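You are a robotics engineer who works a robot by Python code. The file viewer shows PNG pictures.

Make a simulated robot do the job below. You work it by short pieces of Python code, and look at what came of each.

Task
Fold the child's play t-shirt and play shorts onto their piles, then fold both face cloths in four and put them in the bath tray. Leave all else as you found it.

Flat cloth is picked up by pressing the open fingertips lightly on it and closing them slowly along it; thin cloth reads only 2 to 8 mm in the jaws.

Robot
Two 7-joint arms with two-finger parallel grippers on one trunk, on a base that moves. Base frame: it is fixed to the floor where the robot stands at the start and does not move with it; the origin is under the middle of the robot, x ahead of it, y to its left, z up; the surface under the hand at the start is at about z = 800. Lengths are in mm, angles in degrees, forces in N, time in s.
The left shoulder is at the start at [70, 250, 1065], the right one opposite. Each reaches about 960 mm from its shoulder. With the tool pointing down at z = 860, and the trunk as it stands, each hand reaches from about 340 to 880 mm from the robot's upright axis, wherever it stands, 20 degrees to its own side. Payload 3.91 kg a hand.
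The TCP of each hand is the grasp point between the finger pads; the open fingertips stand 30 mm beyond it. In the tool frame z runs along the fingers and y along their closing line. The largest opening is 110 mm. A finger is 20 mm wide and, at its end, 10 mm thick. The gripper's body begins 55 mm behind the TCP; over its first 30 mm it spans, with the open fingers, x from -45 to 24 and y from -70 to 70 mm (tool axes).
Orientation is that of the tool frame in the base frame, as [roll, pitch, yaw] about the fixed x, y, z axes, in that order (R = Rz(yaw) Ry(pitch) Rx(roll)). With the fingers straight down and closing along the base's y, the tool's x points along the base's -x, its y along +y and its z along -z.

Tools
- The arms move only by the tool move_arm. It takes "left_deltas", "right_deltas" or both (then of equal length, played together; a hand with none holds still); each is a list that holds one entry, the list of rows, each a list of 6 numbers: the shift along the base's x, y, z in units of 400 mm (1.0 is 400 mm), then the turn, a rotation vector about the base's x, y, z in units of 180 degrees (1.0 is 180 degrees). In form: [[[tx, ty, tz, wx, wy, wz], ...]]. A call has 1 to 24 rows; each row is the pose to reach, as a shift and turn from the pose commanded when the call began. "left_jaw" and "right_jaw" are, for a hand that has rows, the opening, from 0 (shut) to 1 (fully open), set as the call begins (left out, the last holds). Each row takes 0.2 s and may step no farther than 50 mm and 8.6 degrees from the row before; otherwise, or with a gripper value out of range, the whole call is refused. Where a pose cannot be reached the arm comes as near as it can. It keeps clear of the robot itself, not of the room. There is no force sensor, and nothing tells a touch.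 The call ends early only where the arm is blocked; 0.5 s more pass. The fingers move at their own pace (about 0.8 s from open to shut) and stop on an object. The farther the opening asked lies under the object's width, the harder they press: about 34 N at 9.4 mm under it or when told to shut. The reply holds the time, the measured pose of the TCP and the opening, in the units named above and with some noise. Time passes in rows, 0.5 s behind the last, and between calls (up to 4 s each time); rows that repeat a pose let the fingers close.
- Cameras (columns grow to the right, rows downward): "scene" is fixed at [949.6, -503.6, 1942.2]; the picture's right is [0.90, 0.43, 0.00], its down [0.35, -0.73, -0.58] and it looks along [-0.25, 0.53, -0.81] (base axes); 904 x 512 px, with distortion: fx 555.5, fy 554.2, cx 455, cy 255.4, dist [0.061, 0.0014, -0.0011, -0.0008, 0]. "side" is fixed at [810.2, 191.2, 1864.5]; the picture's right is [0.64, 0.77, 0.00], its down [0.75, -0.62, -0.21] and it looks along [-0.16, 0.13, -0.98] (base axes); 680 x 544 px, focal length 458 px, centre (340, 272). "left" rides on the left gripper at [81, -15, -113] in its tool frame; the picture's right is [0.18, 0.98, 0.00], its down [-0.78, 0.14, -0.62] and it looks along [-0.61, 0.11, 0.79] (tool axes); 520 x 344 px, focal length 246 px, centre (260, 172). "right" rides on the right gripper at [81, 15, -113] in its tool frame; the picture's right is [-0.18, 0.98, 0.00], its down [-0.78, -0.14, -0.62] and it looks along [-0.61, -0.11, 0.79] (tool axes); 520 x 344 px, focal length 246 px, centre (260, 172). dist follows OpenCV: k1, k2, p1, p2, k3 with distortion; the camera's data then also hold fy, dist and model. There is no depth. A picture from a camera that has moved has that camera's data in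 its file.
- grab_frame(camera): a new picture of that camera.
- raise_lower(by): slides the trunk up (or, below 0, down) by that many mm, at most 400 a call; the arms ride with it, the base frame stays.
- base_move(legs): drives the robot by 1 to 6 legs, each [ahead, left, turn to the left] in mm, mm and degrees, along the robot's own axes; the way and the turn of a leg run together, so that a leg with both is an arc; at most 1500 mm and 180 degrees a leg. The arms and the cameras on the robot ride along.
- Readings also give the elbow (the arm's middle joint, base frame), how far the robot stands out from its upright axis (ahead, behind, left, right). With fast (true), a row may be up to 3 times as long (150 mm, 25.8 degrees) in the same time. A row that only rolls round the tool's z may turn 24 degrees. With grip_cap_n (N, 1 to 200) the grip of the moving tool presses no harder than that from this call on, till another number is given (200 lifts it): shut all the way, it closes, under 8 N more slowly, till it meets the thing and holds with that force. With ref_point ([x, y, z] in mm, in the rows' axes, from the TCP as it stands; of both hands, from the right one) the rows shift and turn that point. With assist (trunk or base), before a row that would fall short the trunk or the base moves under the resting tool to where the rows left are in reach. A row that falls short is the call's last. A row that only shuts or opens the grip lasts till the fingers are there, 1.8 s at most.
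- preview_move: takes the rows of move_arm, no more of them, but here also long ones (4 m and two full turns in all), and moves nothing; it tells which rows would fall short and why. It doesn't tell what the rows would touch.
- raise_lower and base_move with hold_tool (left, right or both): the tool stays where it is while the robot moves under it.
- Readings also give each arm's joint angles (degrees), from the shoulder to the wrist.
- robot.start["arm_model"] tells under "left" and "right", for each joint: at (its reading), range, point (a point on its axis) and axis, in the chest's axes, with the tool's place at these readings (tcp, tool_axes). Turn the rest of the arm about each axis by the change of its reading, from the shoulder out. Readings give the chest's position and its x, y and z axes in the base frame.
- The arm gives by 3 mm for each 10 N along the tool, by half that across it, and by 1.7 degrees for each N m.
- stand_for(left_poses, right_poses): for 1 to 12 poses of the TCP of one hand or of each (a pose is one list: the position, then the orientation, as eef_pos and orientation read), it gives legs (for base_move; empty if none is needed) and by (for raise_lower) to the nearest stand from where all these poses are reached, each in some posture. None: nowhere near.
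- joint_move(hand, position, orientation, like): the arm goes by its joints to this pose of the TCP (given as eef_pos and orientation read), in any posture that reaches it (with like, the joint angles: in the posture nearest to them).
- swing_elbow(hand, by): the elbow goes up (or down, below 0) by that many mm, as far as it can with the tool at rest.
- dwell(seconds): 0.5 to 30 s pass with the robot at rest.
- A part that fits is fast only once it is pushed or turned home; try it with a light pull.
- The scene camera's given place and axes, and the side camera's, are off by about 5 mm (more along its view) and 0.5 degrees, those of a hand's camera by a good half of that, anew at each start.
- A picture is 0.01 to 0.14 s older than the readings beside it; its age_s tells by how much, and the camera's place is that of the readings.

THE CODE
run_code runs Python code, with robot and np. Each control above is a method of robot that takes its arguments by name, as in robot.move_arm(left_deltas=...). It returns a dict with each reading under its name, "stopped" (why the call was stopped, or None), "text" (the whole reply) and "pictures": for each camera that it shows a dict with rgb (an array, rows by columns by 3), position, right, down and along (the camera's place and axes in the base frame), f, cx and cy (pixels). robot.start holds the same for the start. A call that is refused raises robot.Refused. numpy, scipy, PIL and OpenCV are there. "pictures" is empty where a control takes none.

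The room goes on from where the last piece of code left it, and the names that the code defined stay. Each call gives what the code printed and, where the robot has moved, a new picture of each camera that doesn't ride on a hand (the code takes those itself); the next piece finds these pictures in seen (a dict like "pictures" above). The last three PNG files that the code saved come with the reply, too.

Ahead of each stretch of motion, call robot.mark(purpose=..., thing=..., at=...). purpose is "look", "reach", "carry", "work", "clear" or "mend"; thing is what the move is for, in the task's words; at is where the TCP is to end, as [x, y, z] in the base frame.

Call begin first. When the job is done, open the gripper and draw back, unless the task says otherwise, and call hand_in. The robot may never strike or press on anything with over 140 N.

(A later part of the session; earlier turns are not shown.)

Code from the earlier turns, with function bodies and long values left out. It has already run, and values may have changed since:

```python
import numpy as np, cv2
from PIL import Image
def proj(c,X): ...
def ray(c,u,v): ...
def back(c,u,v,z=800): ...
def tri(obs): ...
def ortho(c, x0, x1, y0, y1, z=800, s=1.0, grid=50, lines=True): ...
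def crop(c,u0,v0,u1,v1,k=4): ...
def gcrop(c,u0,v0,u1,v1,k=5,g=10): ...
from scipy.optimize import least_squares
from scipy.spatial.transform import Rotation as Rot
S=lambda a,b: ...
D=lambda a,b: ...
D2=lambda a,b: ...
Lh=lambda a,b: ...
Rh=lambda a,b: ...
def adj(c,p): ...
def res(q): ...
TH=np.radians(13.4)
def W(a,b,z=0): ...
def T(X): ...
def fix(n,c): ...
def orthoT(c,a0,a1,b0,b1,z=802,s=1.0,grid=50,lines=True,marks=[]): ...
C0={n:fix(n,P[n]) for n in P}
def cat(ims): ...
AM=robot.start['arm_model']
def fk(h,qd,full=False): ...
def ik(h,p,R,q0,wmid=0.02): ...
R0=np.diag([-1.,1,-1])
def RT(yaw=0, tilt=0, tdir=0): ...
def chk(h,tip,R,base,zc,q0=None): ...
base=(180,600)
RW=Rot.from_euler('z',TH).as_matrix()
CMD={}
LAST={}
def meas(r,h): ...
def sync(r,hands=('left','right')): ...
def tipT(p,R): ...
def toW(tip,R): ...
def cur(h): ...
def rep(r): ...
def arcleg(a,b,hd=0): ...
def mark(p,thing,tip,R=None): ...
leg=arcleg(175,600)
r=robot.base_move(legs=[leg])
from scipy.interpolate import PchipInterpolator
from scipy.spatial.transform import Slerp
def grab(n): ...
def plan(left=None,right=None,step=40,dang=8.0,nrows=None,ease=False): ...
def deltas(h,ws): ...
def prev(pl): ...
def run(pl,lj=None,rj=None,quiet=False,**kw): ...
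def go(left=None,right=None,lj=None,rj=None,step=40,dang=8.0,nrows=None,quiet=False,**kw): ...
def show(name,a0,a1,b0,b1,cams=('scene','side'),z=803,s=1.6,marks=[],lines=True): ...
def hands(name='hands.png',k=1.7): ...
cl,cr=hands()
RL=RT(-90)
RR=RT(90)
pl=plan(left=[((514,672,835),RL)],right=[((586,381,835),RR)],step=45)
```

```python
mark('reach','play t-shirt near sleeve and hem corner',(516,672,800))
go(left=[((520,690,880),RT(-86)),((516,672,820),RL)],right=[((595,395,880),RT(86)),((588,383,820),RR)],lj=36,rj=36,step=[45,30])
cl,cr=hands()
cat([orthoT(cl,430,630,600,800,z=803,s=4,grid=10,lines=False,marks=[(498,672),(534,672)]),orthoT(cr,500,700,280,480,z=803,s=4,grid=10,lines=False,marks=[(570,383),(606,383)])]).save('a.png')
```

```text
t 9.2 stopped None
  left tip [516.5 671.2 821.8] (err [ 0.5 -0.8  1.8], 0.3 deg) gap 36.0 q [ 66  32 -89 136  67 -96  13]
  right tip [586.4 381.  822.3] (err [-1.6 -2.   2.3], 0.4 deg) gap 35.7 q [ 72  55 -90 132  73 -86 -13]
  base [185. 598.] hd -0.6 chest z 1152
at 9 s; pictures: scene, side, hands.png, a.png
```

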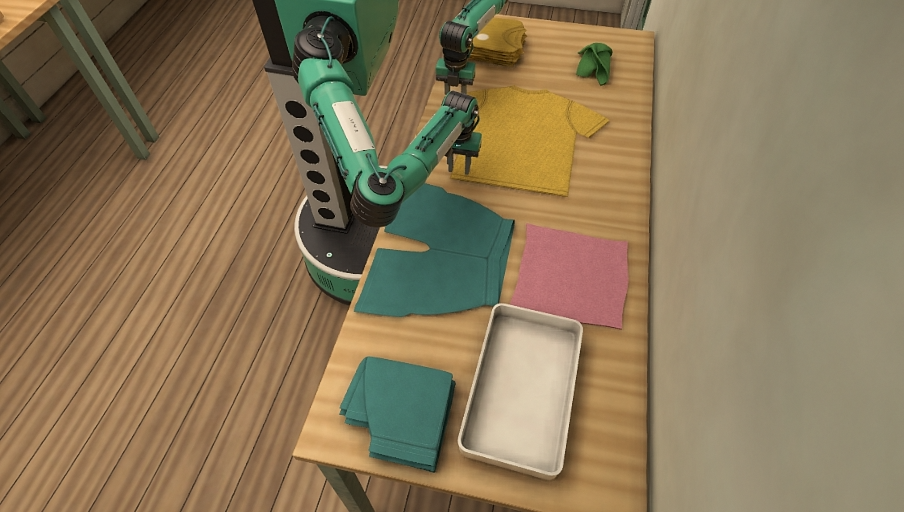

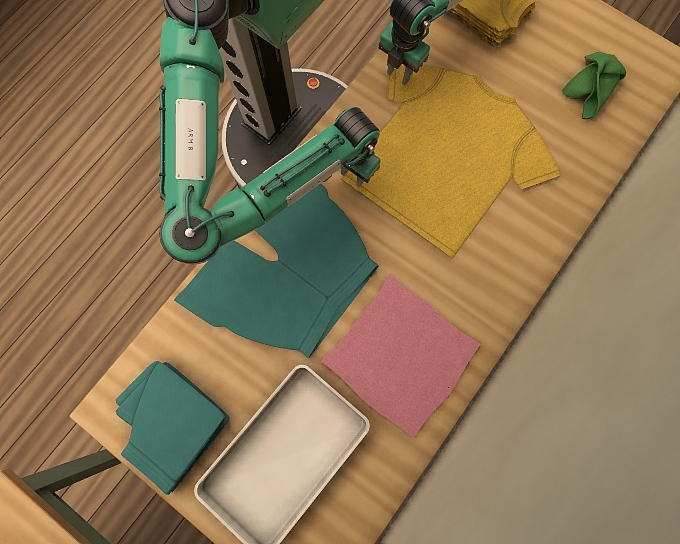

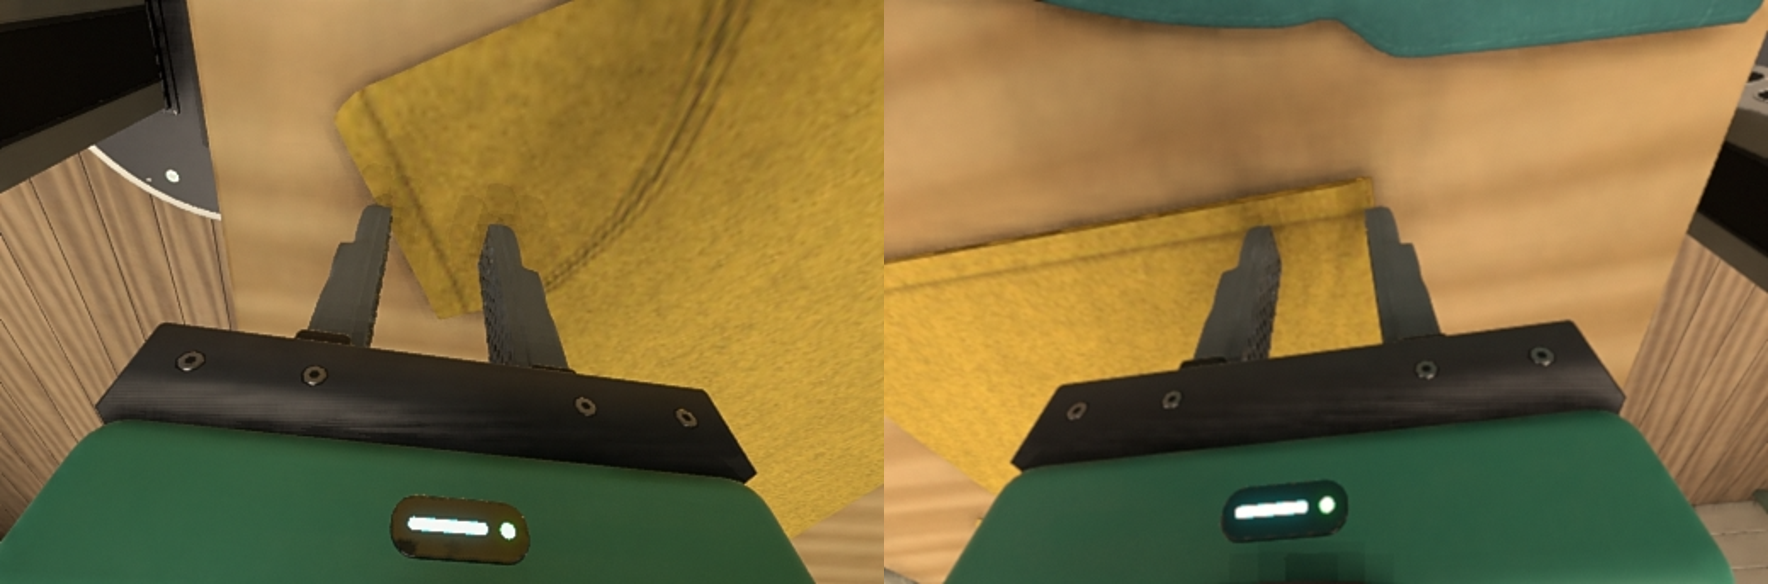

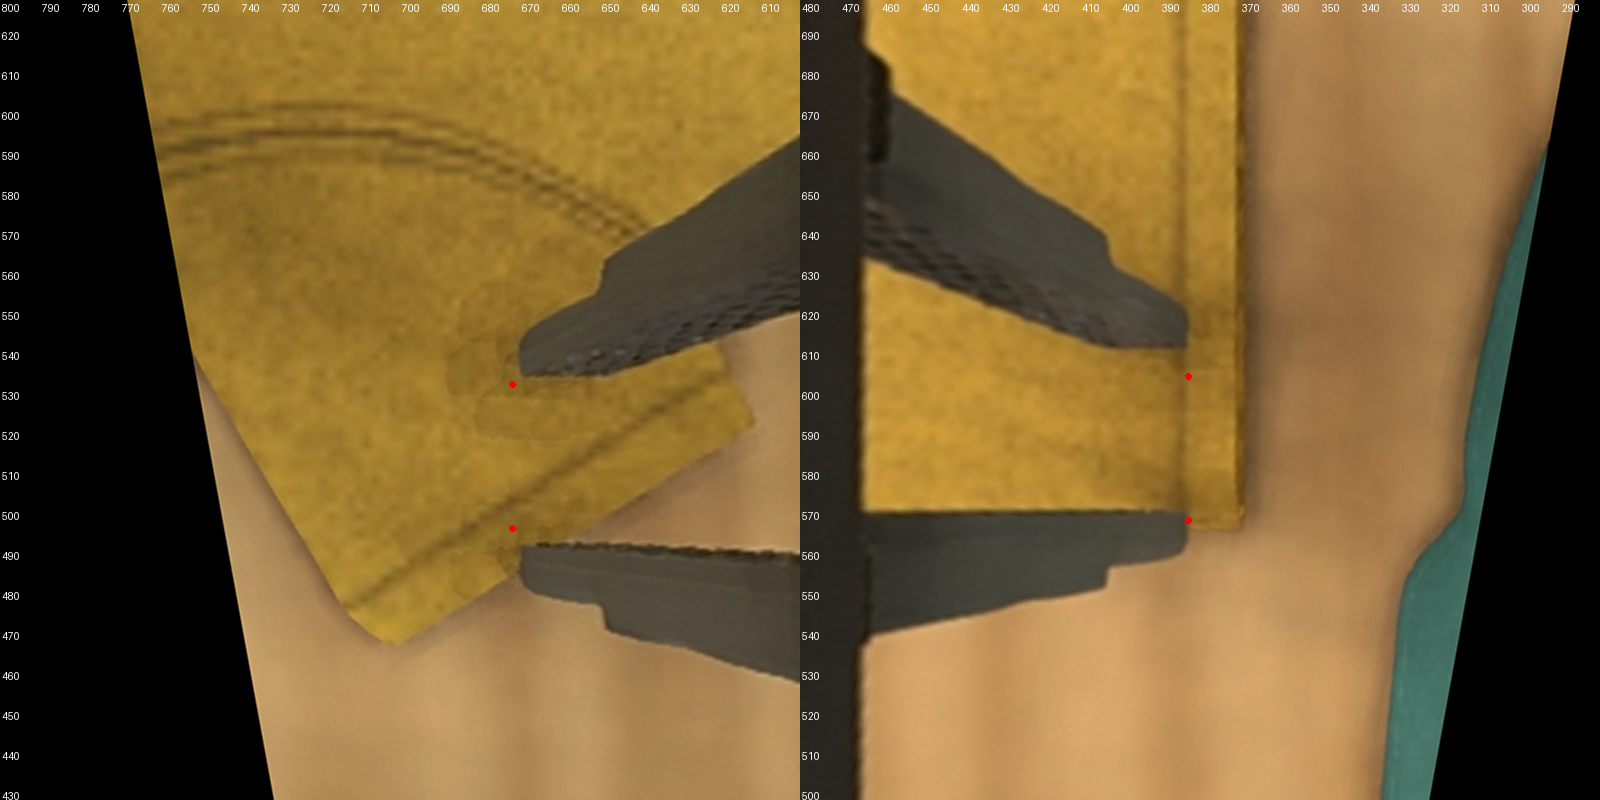

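```python
go(left=[((516,673,799),RL)],right=[((590,387,799),RR)],step=8)
cl,cr=hands()
```

```text
t 10.2 stopped None
  left tip [515.  672.4 802.7] (err [-1.  -0.6  3.7], 0.3 deg) gap 36.0 q [ 64  33 -91 135  64 -95  12]
  right tip [588.3 386.2 802.4] (err [-1.7 -0.8  3.4], 0.4 deg) gap 35.6 q [ 70  54 -91 130  70 -85 -13]
  base [185. 598.] hd -0.6 chest z 1151
at 11 s; pictures: scene, side, hands.png
```

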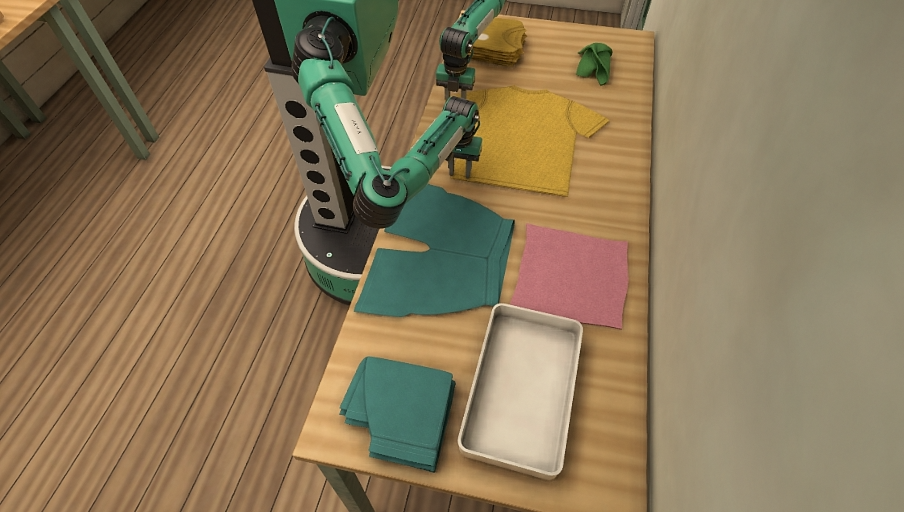

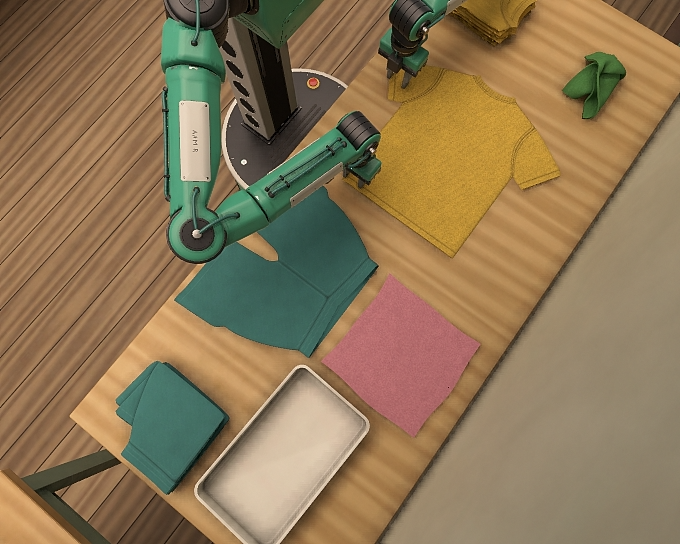

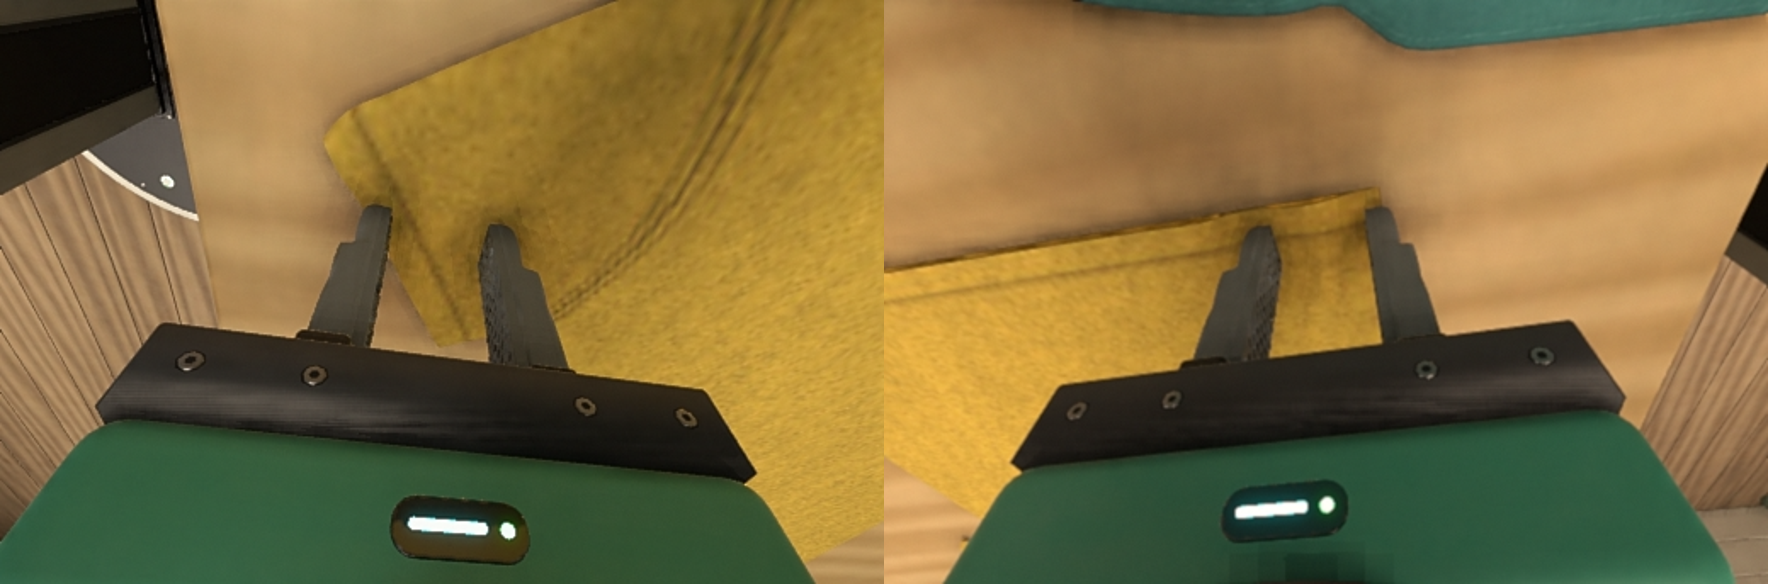

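```python
mark('reach','pinch play t-shirt sleeve and hem',(527,673,799))
go(left=[((527,673,799),RL)],right=[((601,387,799),RR)],nrows=4,lj=0,rj=0,grip_cap_n=7)
cl,cr=hands()
show('a.png',430,1020,320,850)
```

```text
t 12.0 stopped None
  left tip [525.  671.5 801.2] (err [-2.  -1.5  2.2], 0.4 deg) gap 18.8 q [ 65  33 -90 134  65 -94  10]
  right tip [600.6 384.6 802.1] (err [-0.4 -2.4  3.1], 0.2 deg) gap 17.4 q [ 70  53 -90 128  70 -85 -14]
  base [185. 598.] hd -0.6 chest z 1151
at 12 s; pictures: scene, side, hands.png, a.png
```

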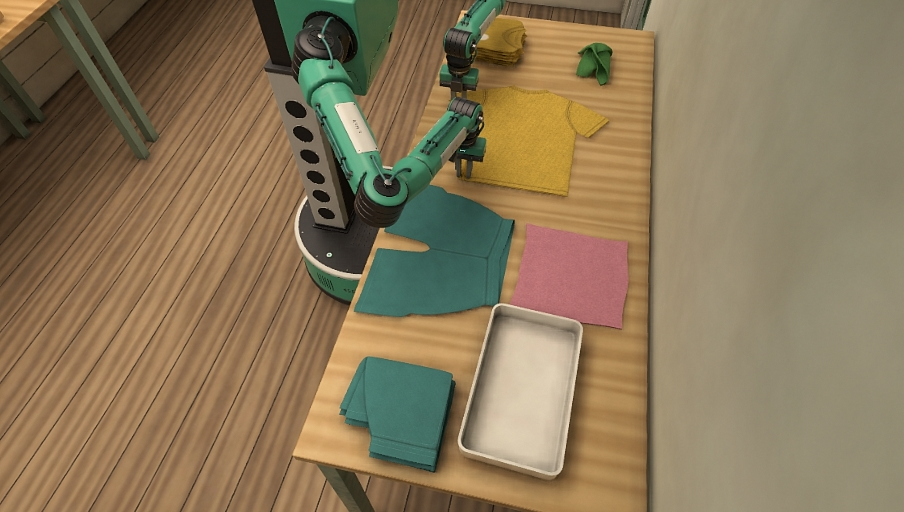

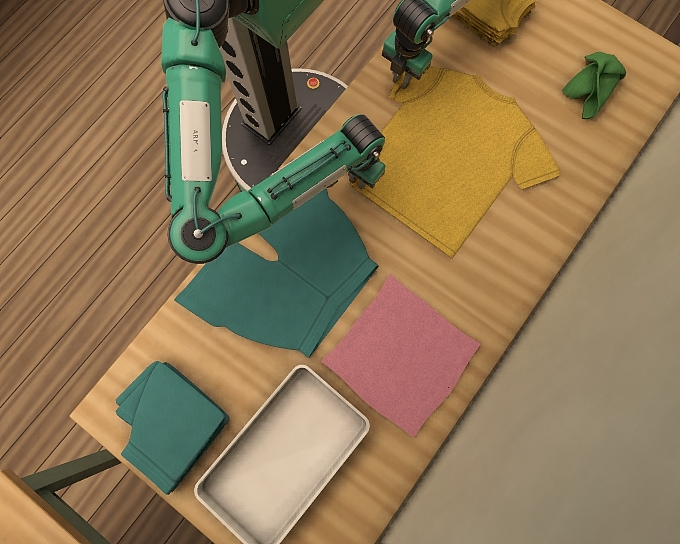

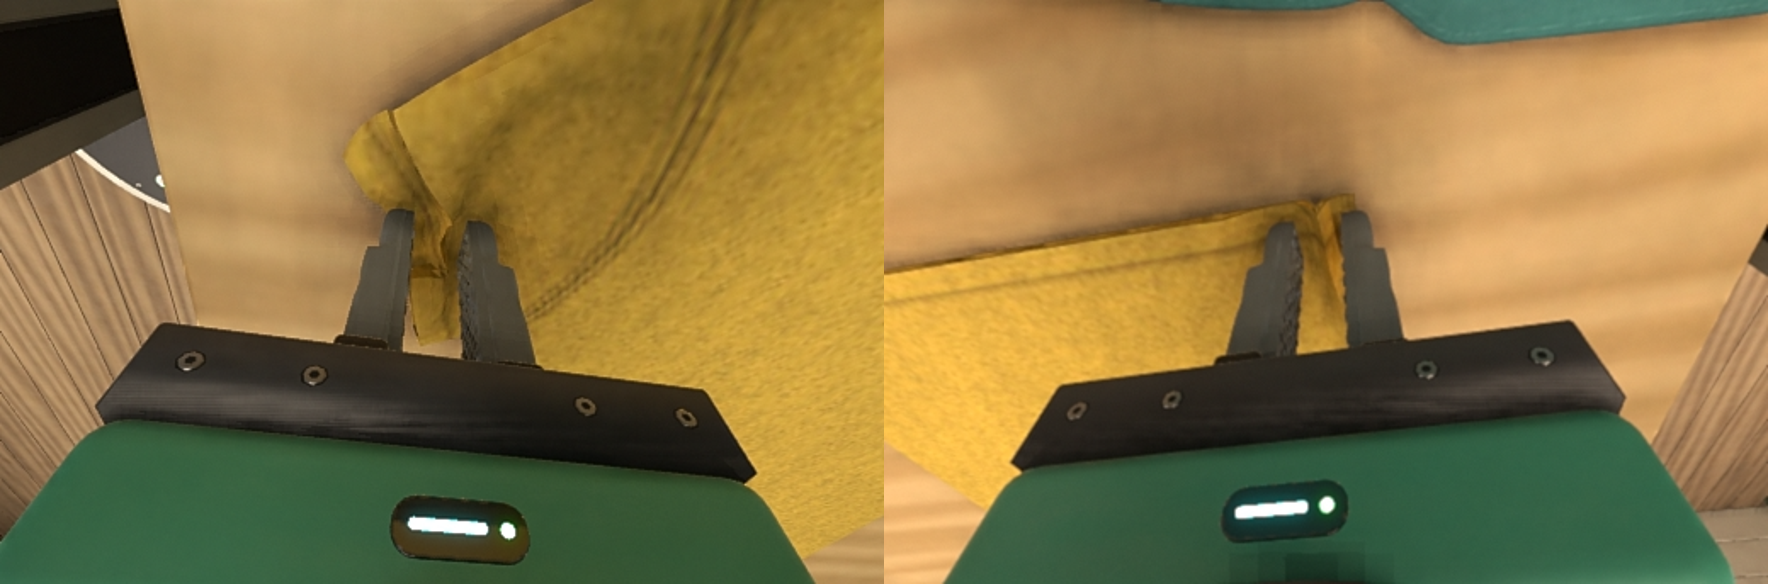

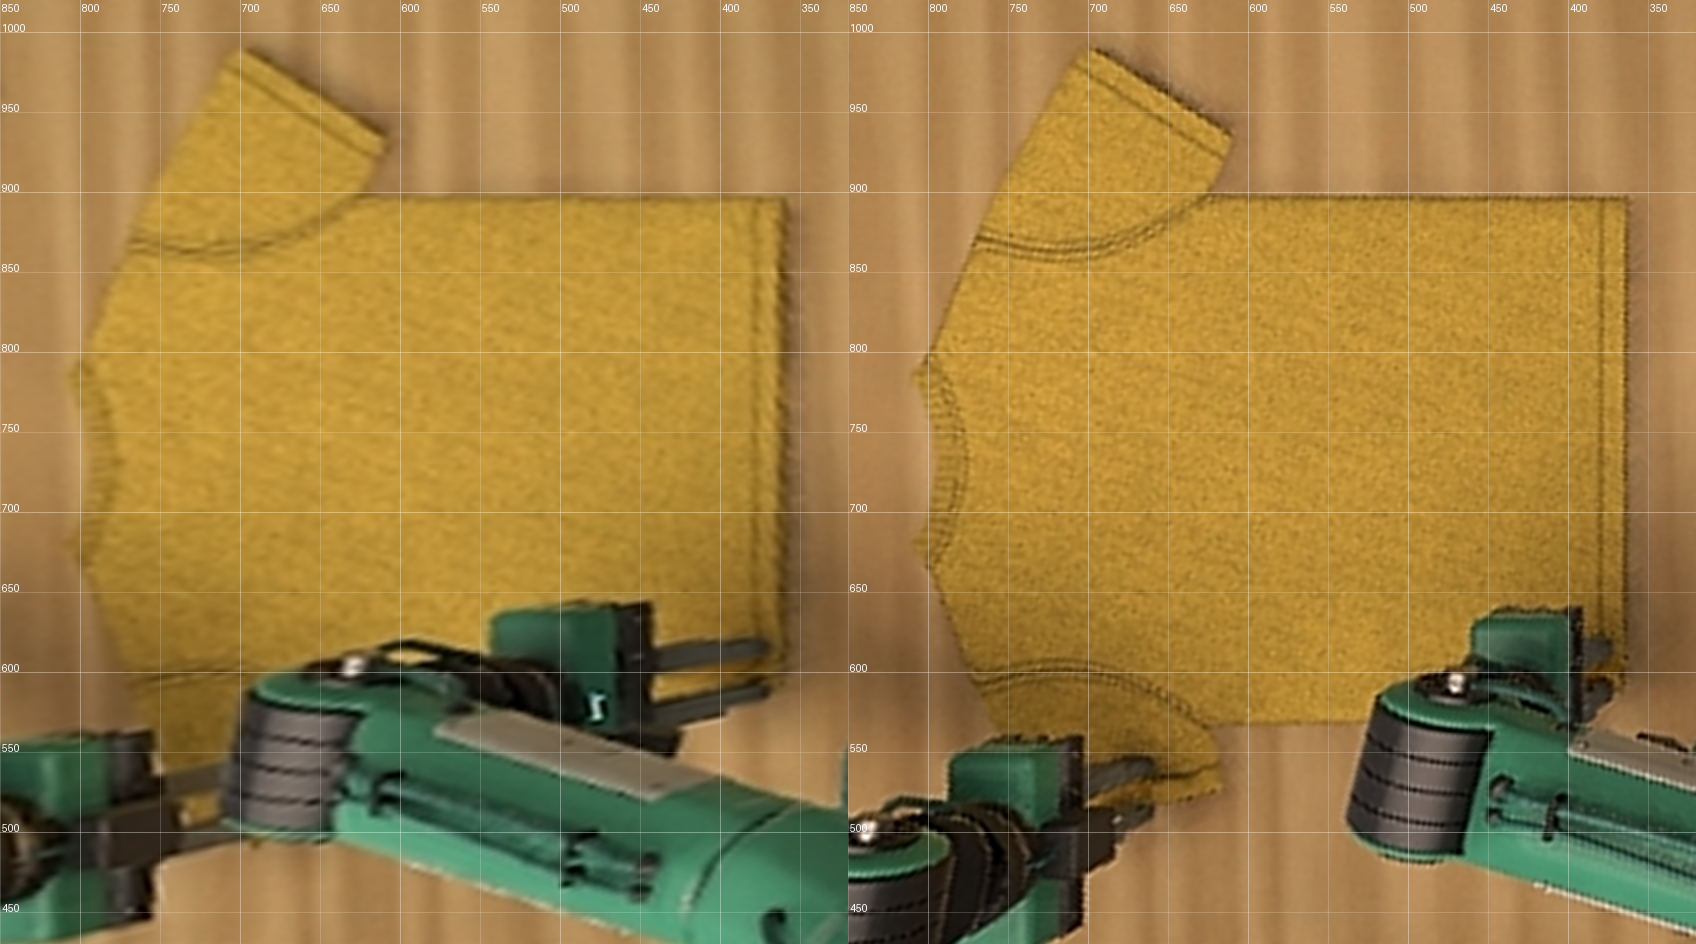

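```python
go(left=[((530,673,799),RL)],right=[((603,387,799),RR)],nrows=3,lj=0,rj=0,grip_cap_n=30)
cl,cr=hands()
```

```text
t 13.0 stopped None
  left tip [528.2 672.4 803.8] (err [-1.8 -0.6  4.8], 0.3 deg) gap 3.1 q [ 65  33 -90 133  65 -94  10]
  right tip [602.1 385.4 803.2] (err [-0.9 -1.6  4.2], 0.2 deg) gap 3.7 q [ 70  53 -90 128  70 -85 -14]
  base [185. 598.] hd -0.6 chest z 1151
at 13 s; pictures: scene, side, hands.png
```

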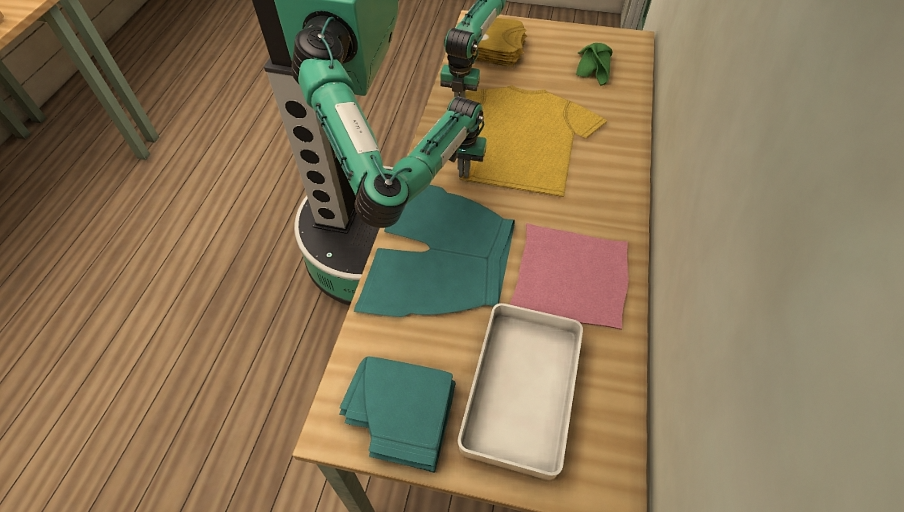

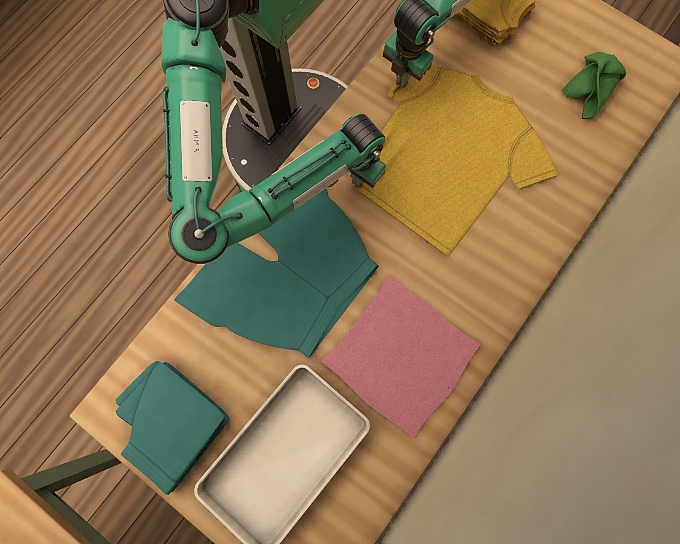

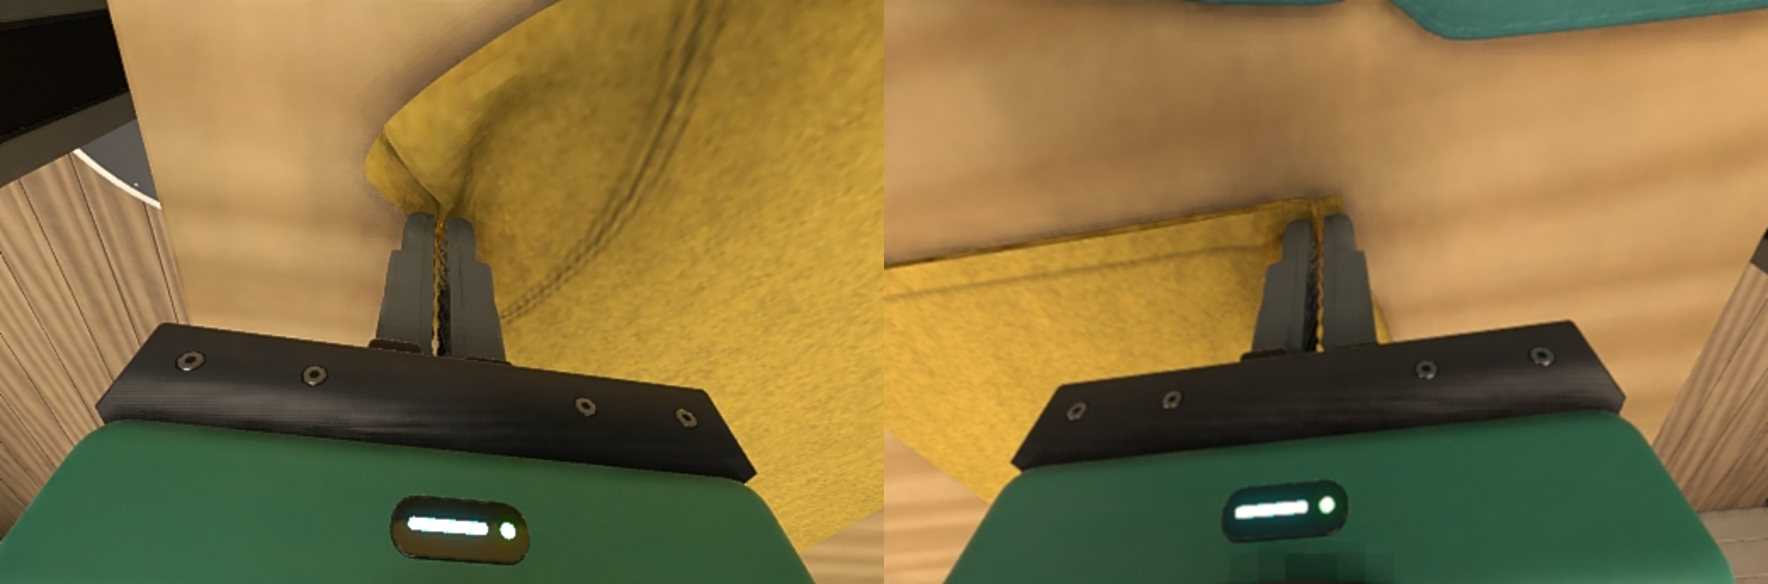

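```python
show('a.png',430,1020,320,850)
```

```text
at 13 s; pictures: a.png
```

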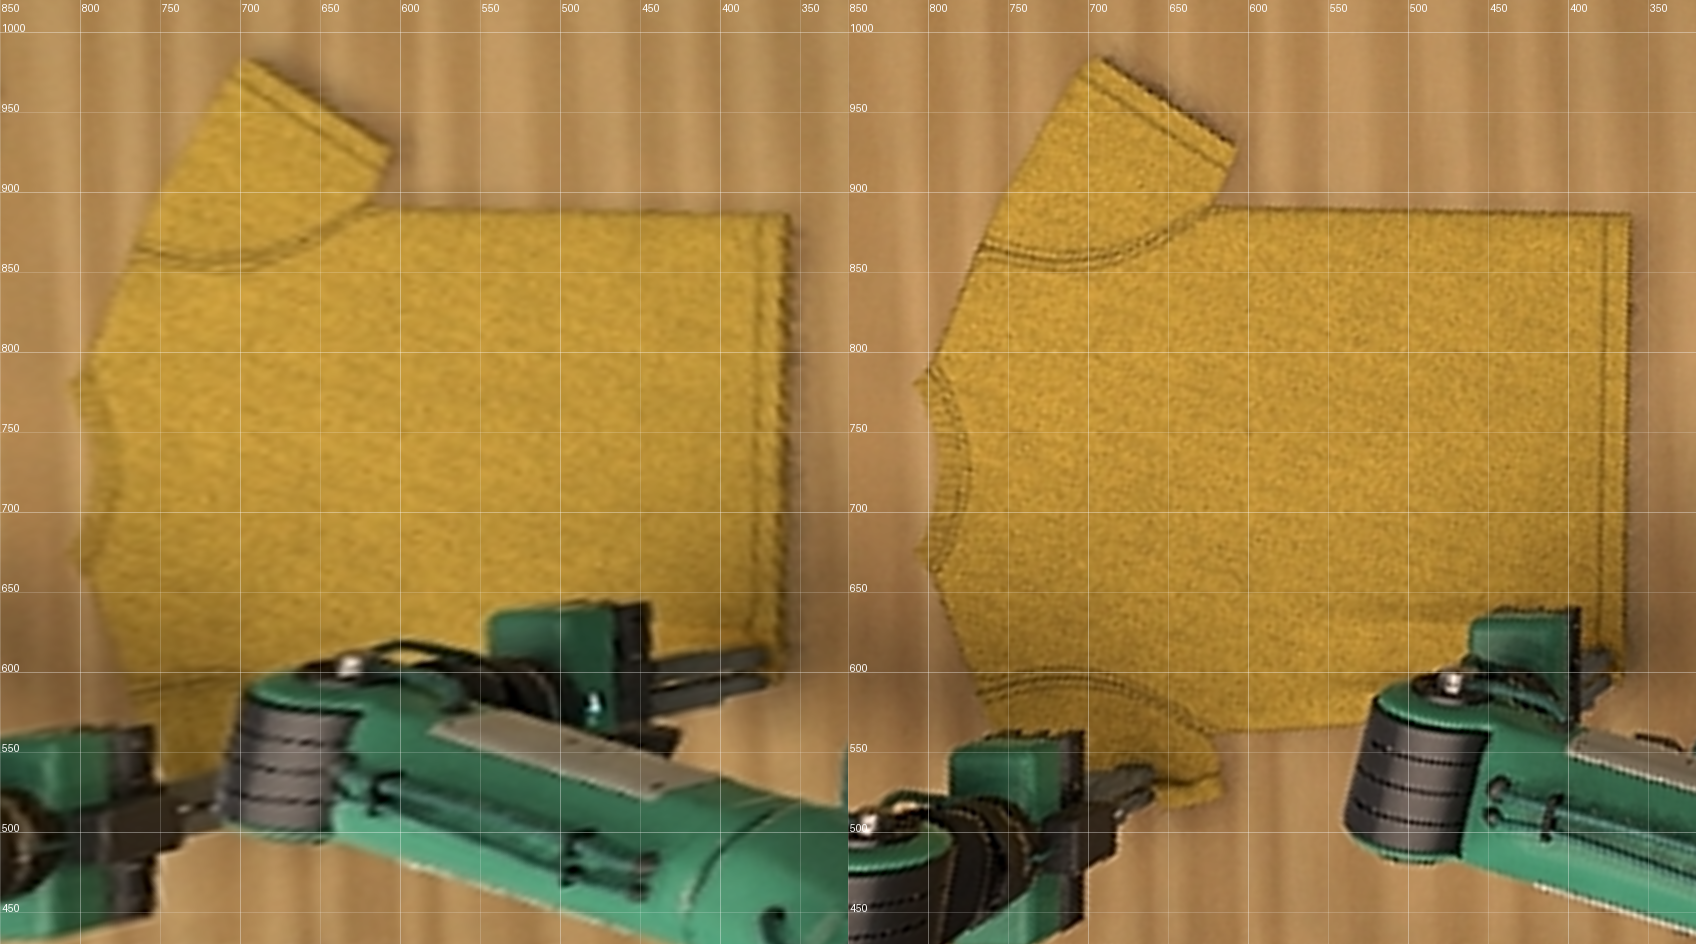

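```python
def arc(p0,p1,h,yaw,tilt,tdir,n=8,t0=0.35,tilt0=0):
    p0=np.array(p0,float);p1=np.array(p1,float);out=[]
    for i in range(1,n+1):
        th=np.pi*i/n; f=(1-np.cos(th))/2
        p=p0+(p1-p0)*f; p[2]+=h*np.sin(th)
        g=np.clip((i/n-t0)/(1-t0),0,1)
        out.append((p,RT(yaw,tilt0+(tilt-tilt0)*g,tdir)))
    return out
pl=plan(left=arc((530,673,799),(737,673,816),84,-90,38,180),right=arc((603,387,799),(657,387,814),26,90,38,180),step=24,dang=6)
r=prev(pl)
if 'every row is in reach' in r['text']:
    mark('work','fold near side of play t-shirt',(737,673,816),RT(-90,38,180))
    run(pl); cl,cr=hands(); show('a.png',430,1020,320,850)
```

```text
14 rows: every row is in reach
t 16.3 stopped None
  left tip [735.8 672.6 816.8] (err [-1.2 -0.4  0.8], 0.1 deg) gap 2.8 q [  75   19  -89   70  108 -105  -36]
  right tip [657.  387.3 816. ] (err [0.  0.3 2. ], 0.2 deg) gap 3.6 q [  72   39  -88   92  106 -104  -35]
  base [185. 598.] hd -0.6 chest z 1153
at 16 s; pictures: scene, side, hands.png, a.png
```

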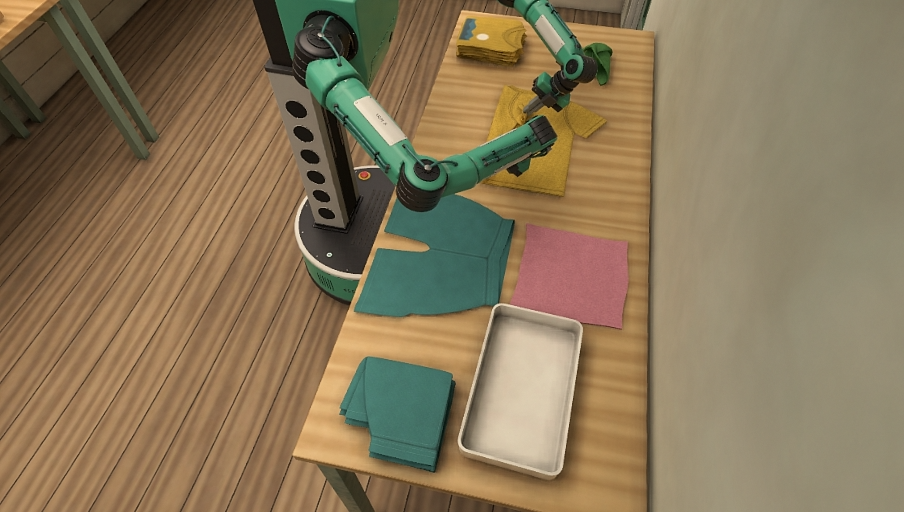

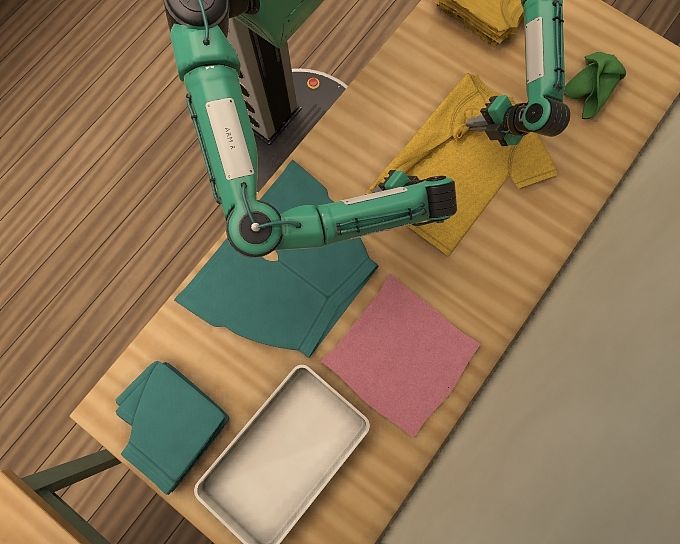

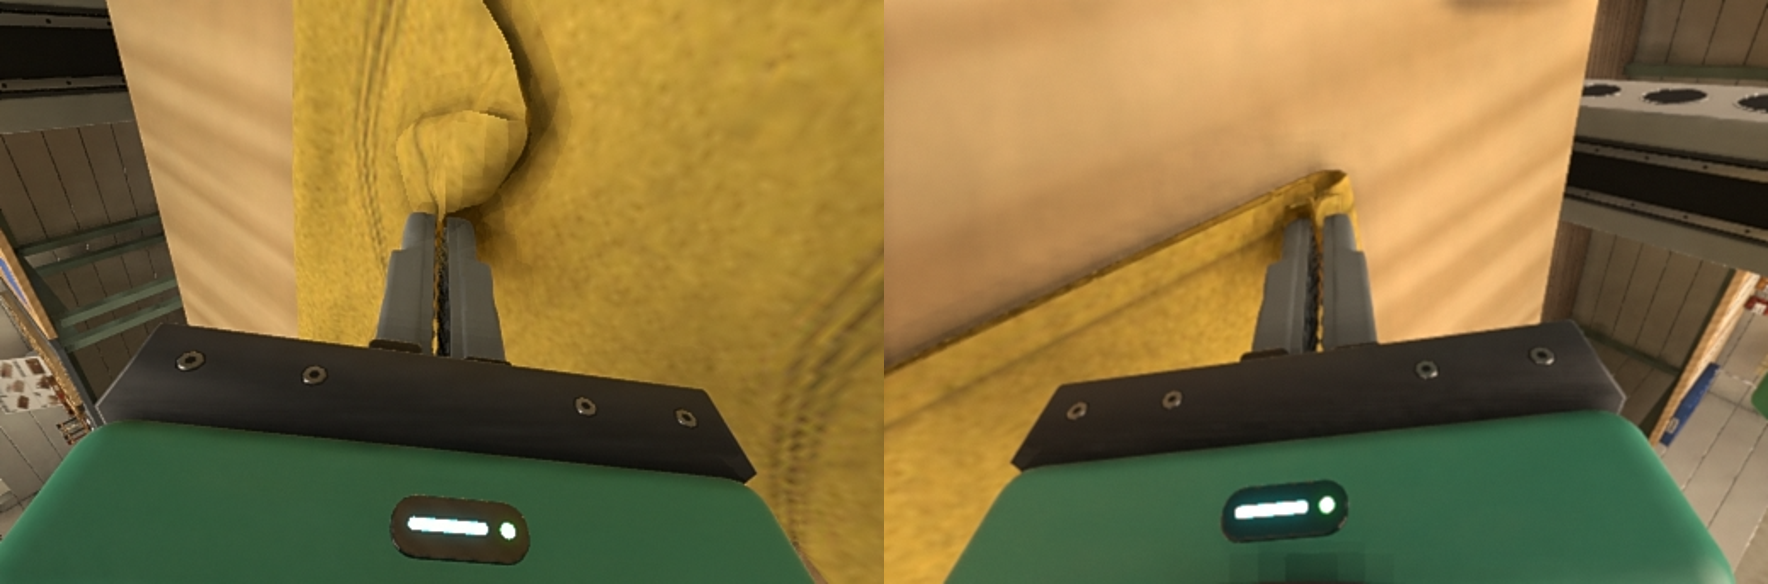

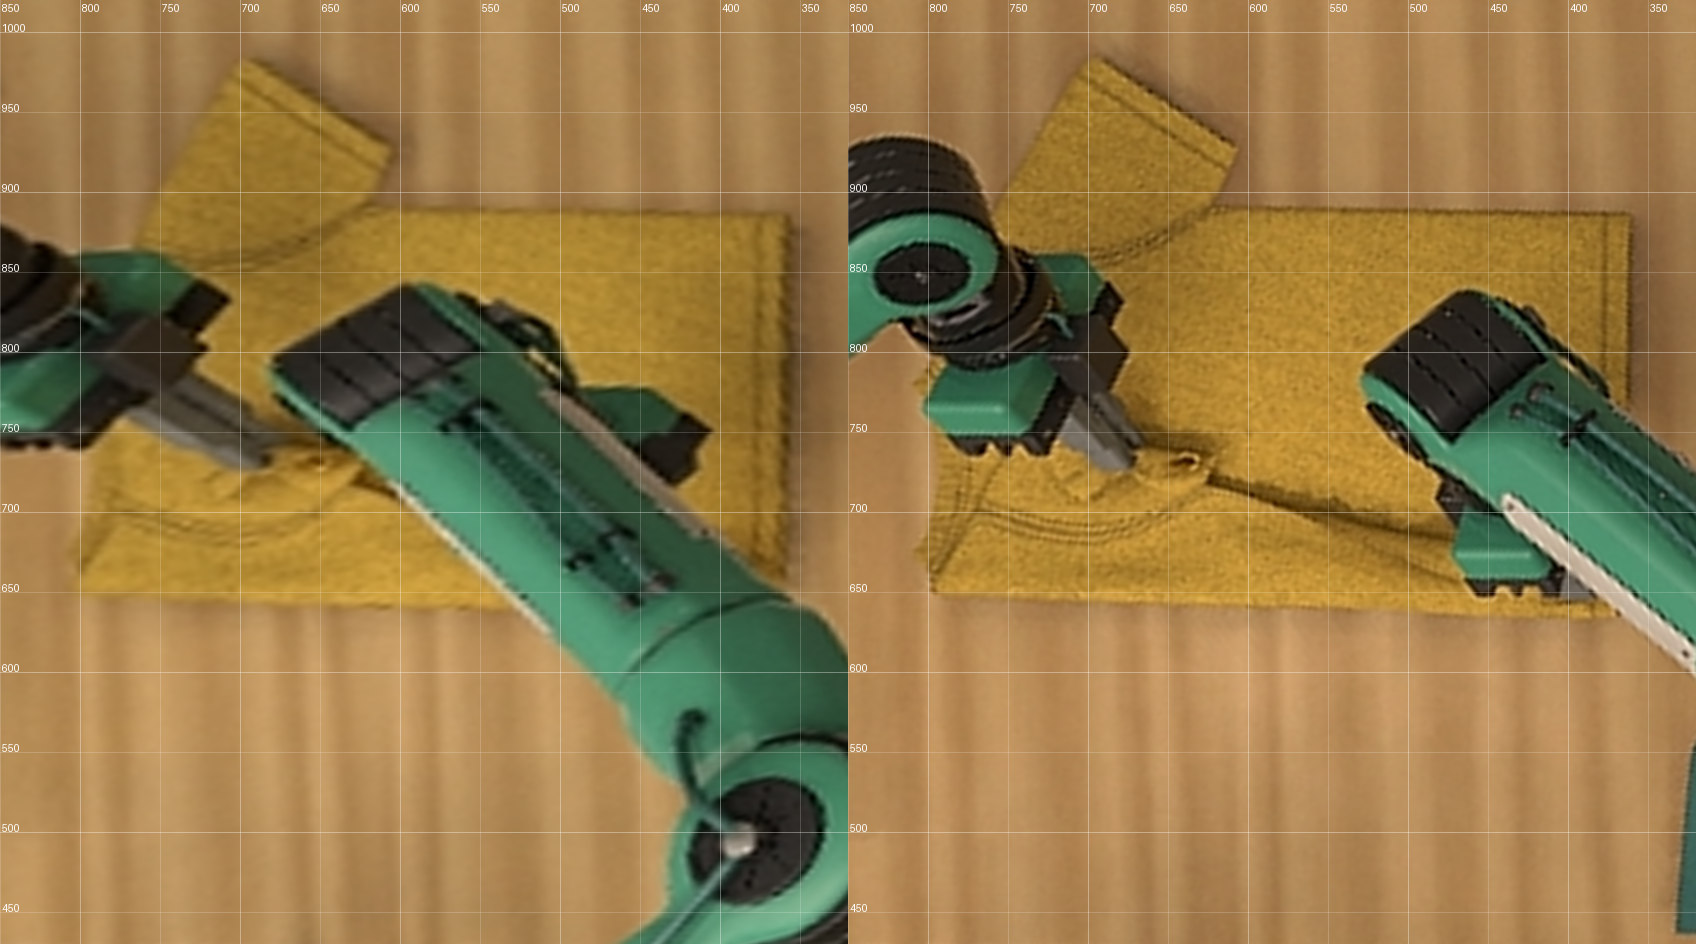

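```python
mark('clear','let go of play t-shirt near side',(757,673,821),RT(-90,38,180))
go(left=[((757,673,820),RT(-90,38,180))],right=[((675,387,819),RT(90,38,180))],nrows=3,lj=28,rj=28)
cl,cr=hands(); show('a.png',560,1020,320,850)
```

```text
t 17.6 stopped None
  left tip [756.7 672.8 819. ] (err [-0.3 -0.2 -1. ], 0.1 deg) gap 27.9 q [  75   17  -89   65  107 -106  -39]
  right tip [673.8 384.2 821. ] (err [-1.2 -2.8  2. ], 0.1 deg) gap 27.6 q [  74   38  -90   89  107 -104  -37]
  base [185. 598.] hd -0.6 chest z 1154
at 18 s; pictures: scene, side, hands.png, a.png
```

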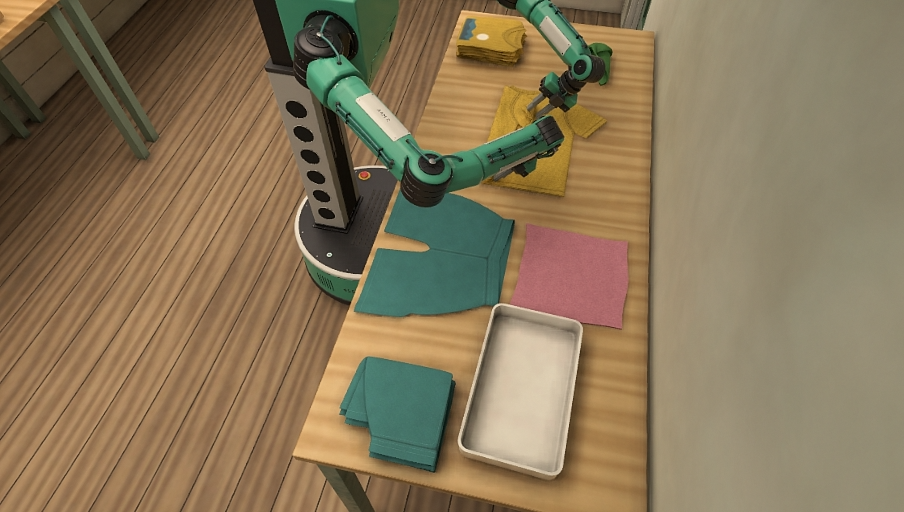

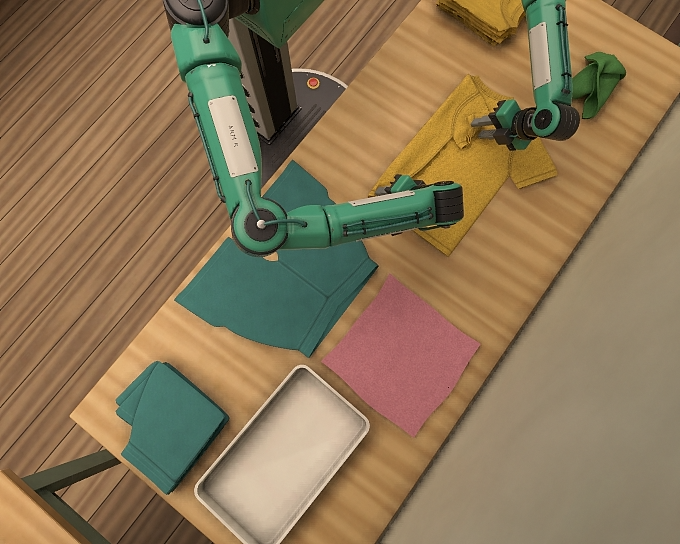

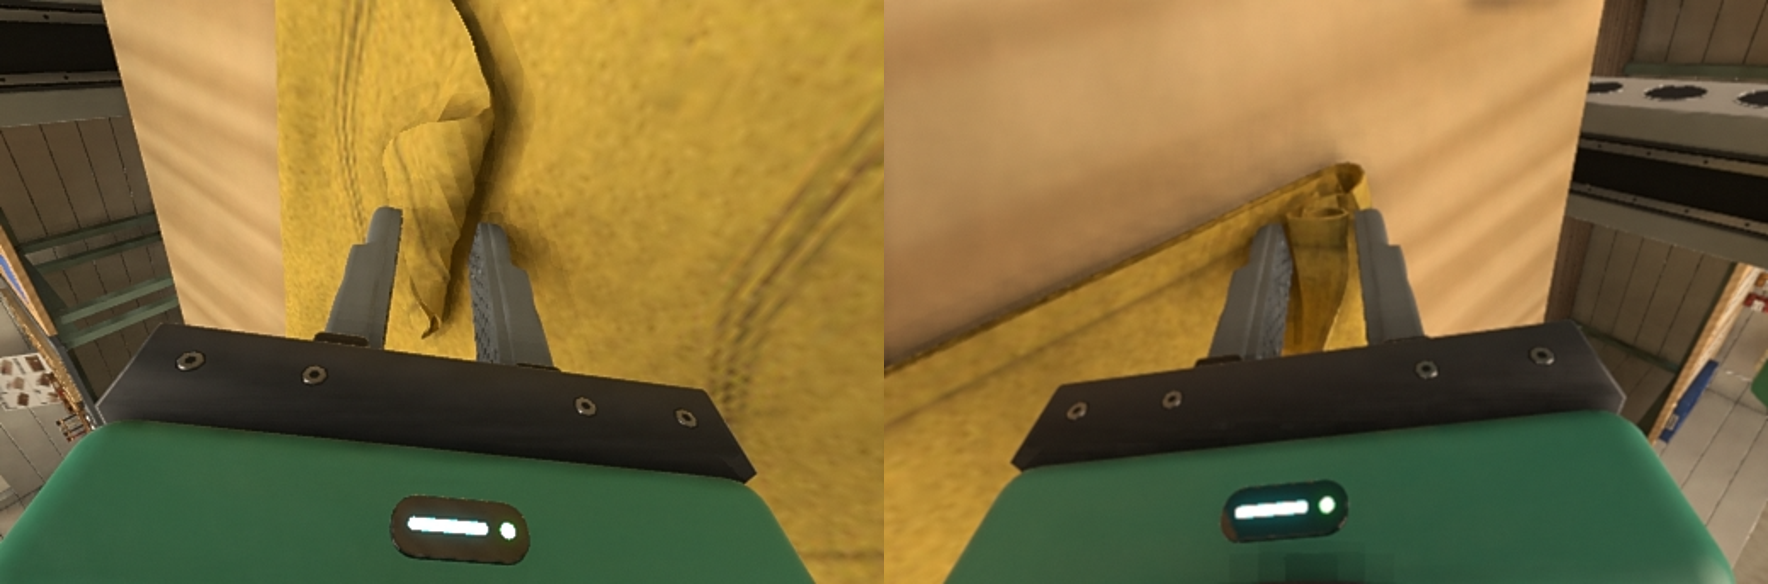

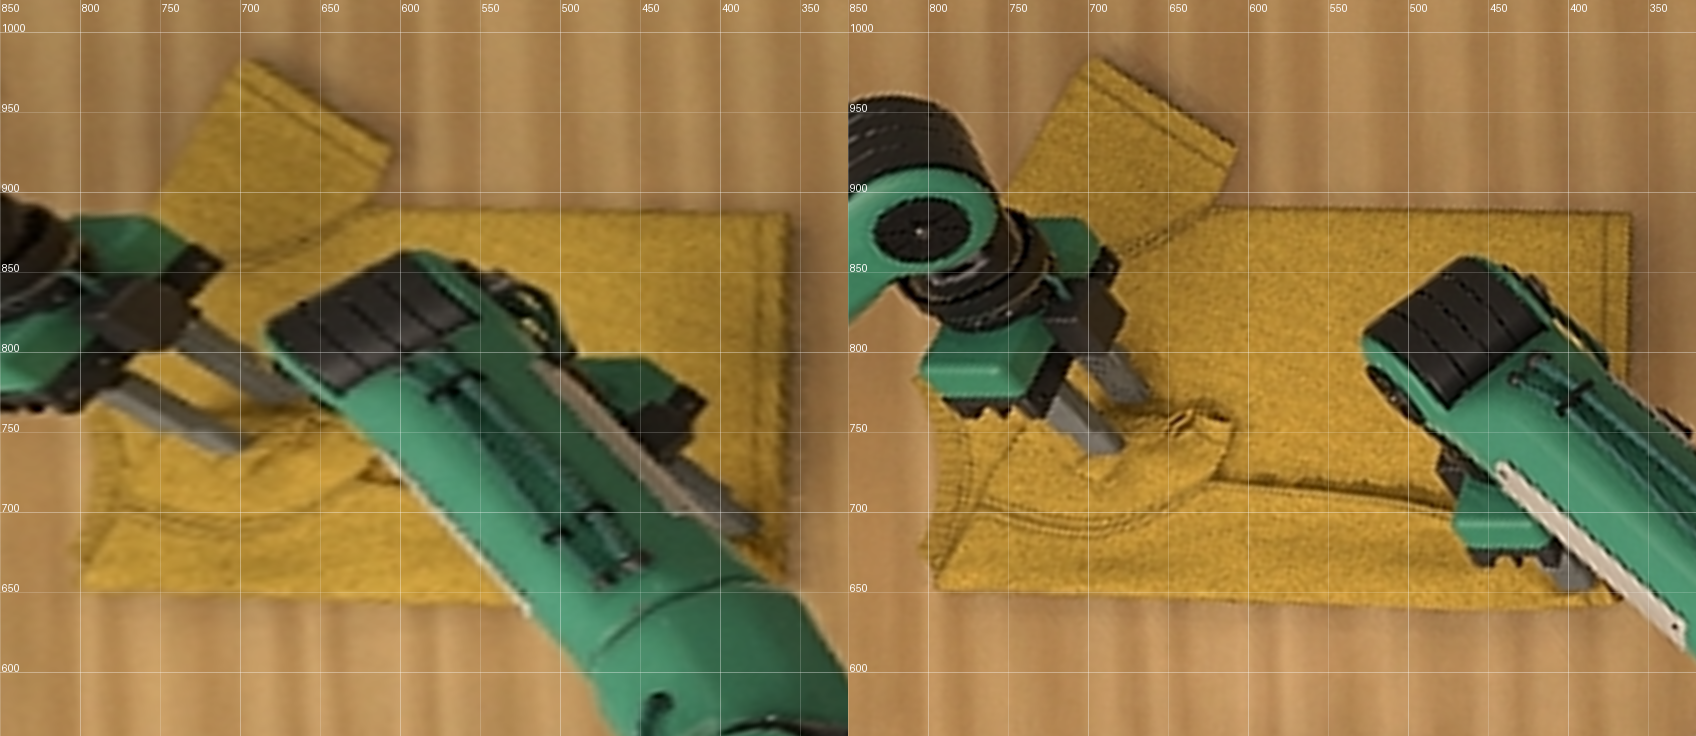

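```python
cs=grab('side'); 
cat([gcrop(cl,180,20,330,220,5),gcrop(cr,200,70,330,220,6)]).save('a.png')
ims=[orthoT(cl,690,800,590,780,z=z,s=3.2,grid=10,lines=False) for z in(810,818,826)]
cat(ims).save('b.png')
ims=[orthoT(cs,690,800,590,780,z=z,s=3.2,grid=10,lines=False) for z in(810,818,826)]
cat(ims).save('c.png')
```

```text
at 18 s; pictures: a.png, b.png, c.png
```

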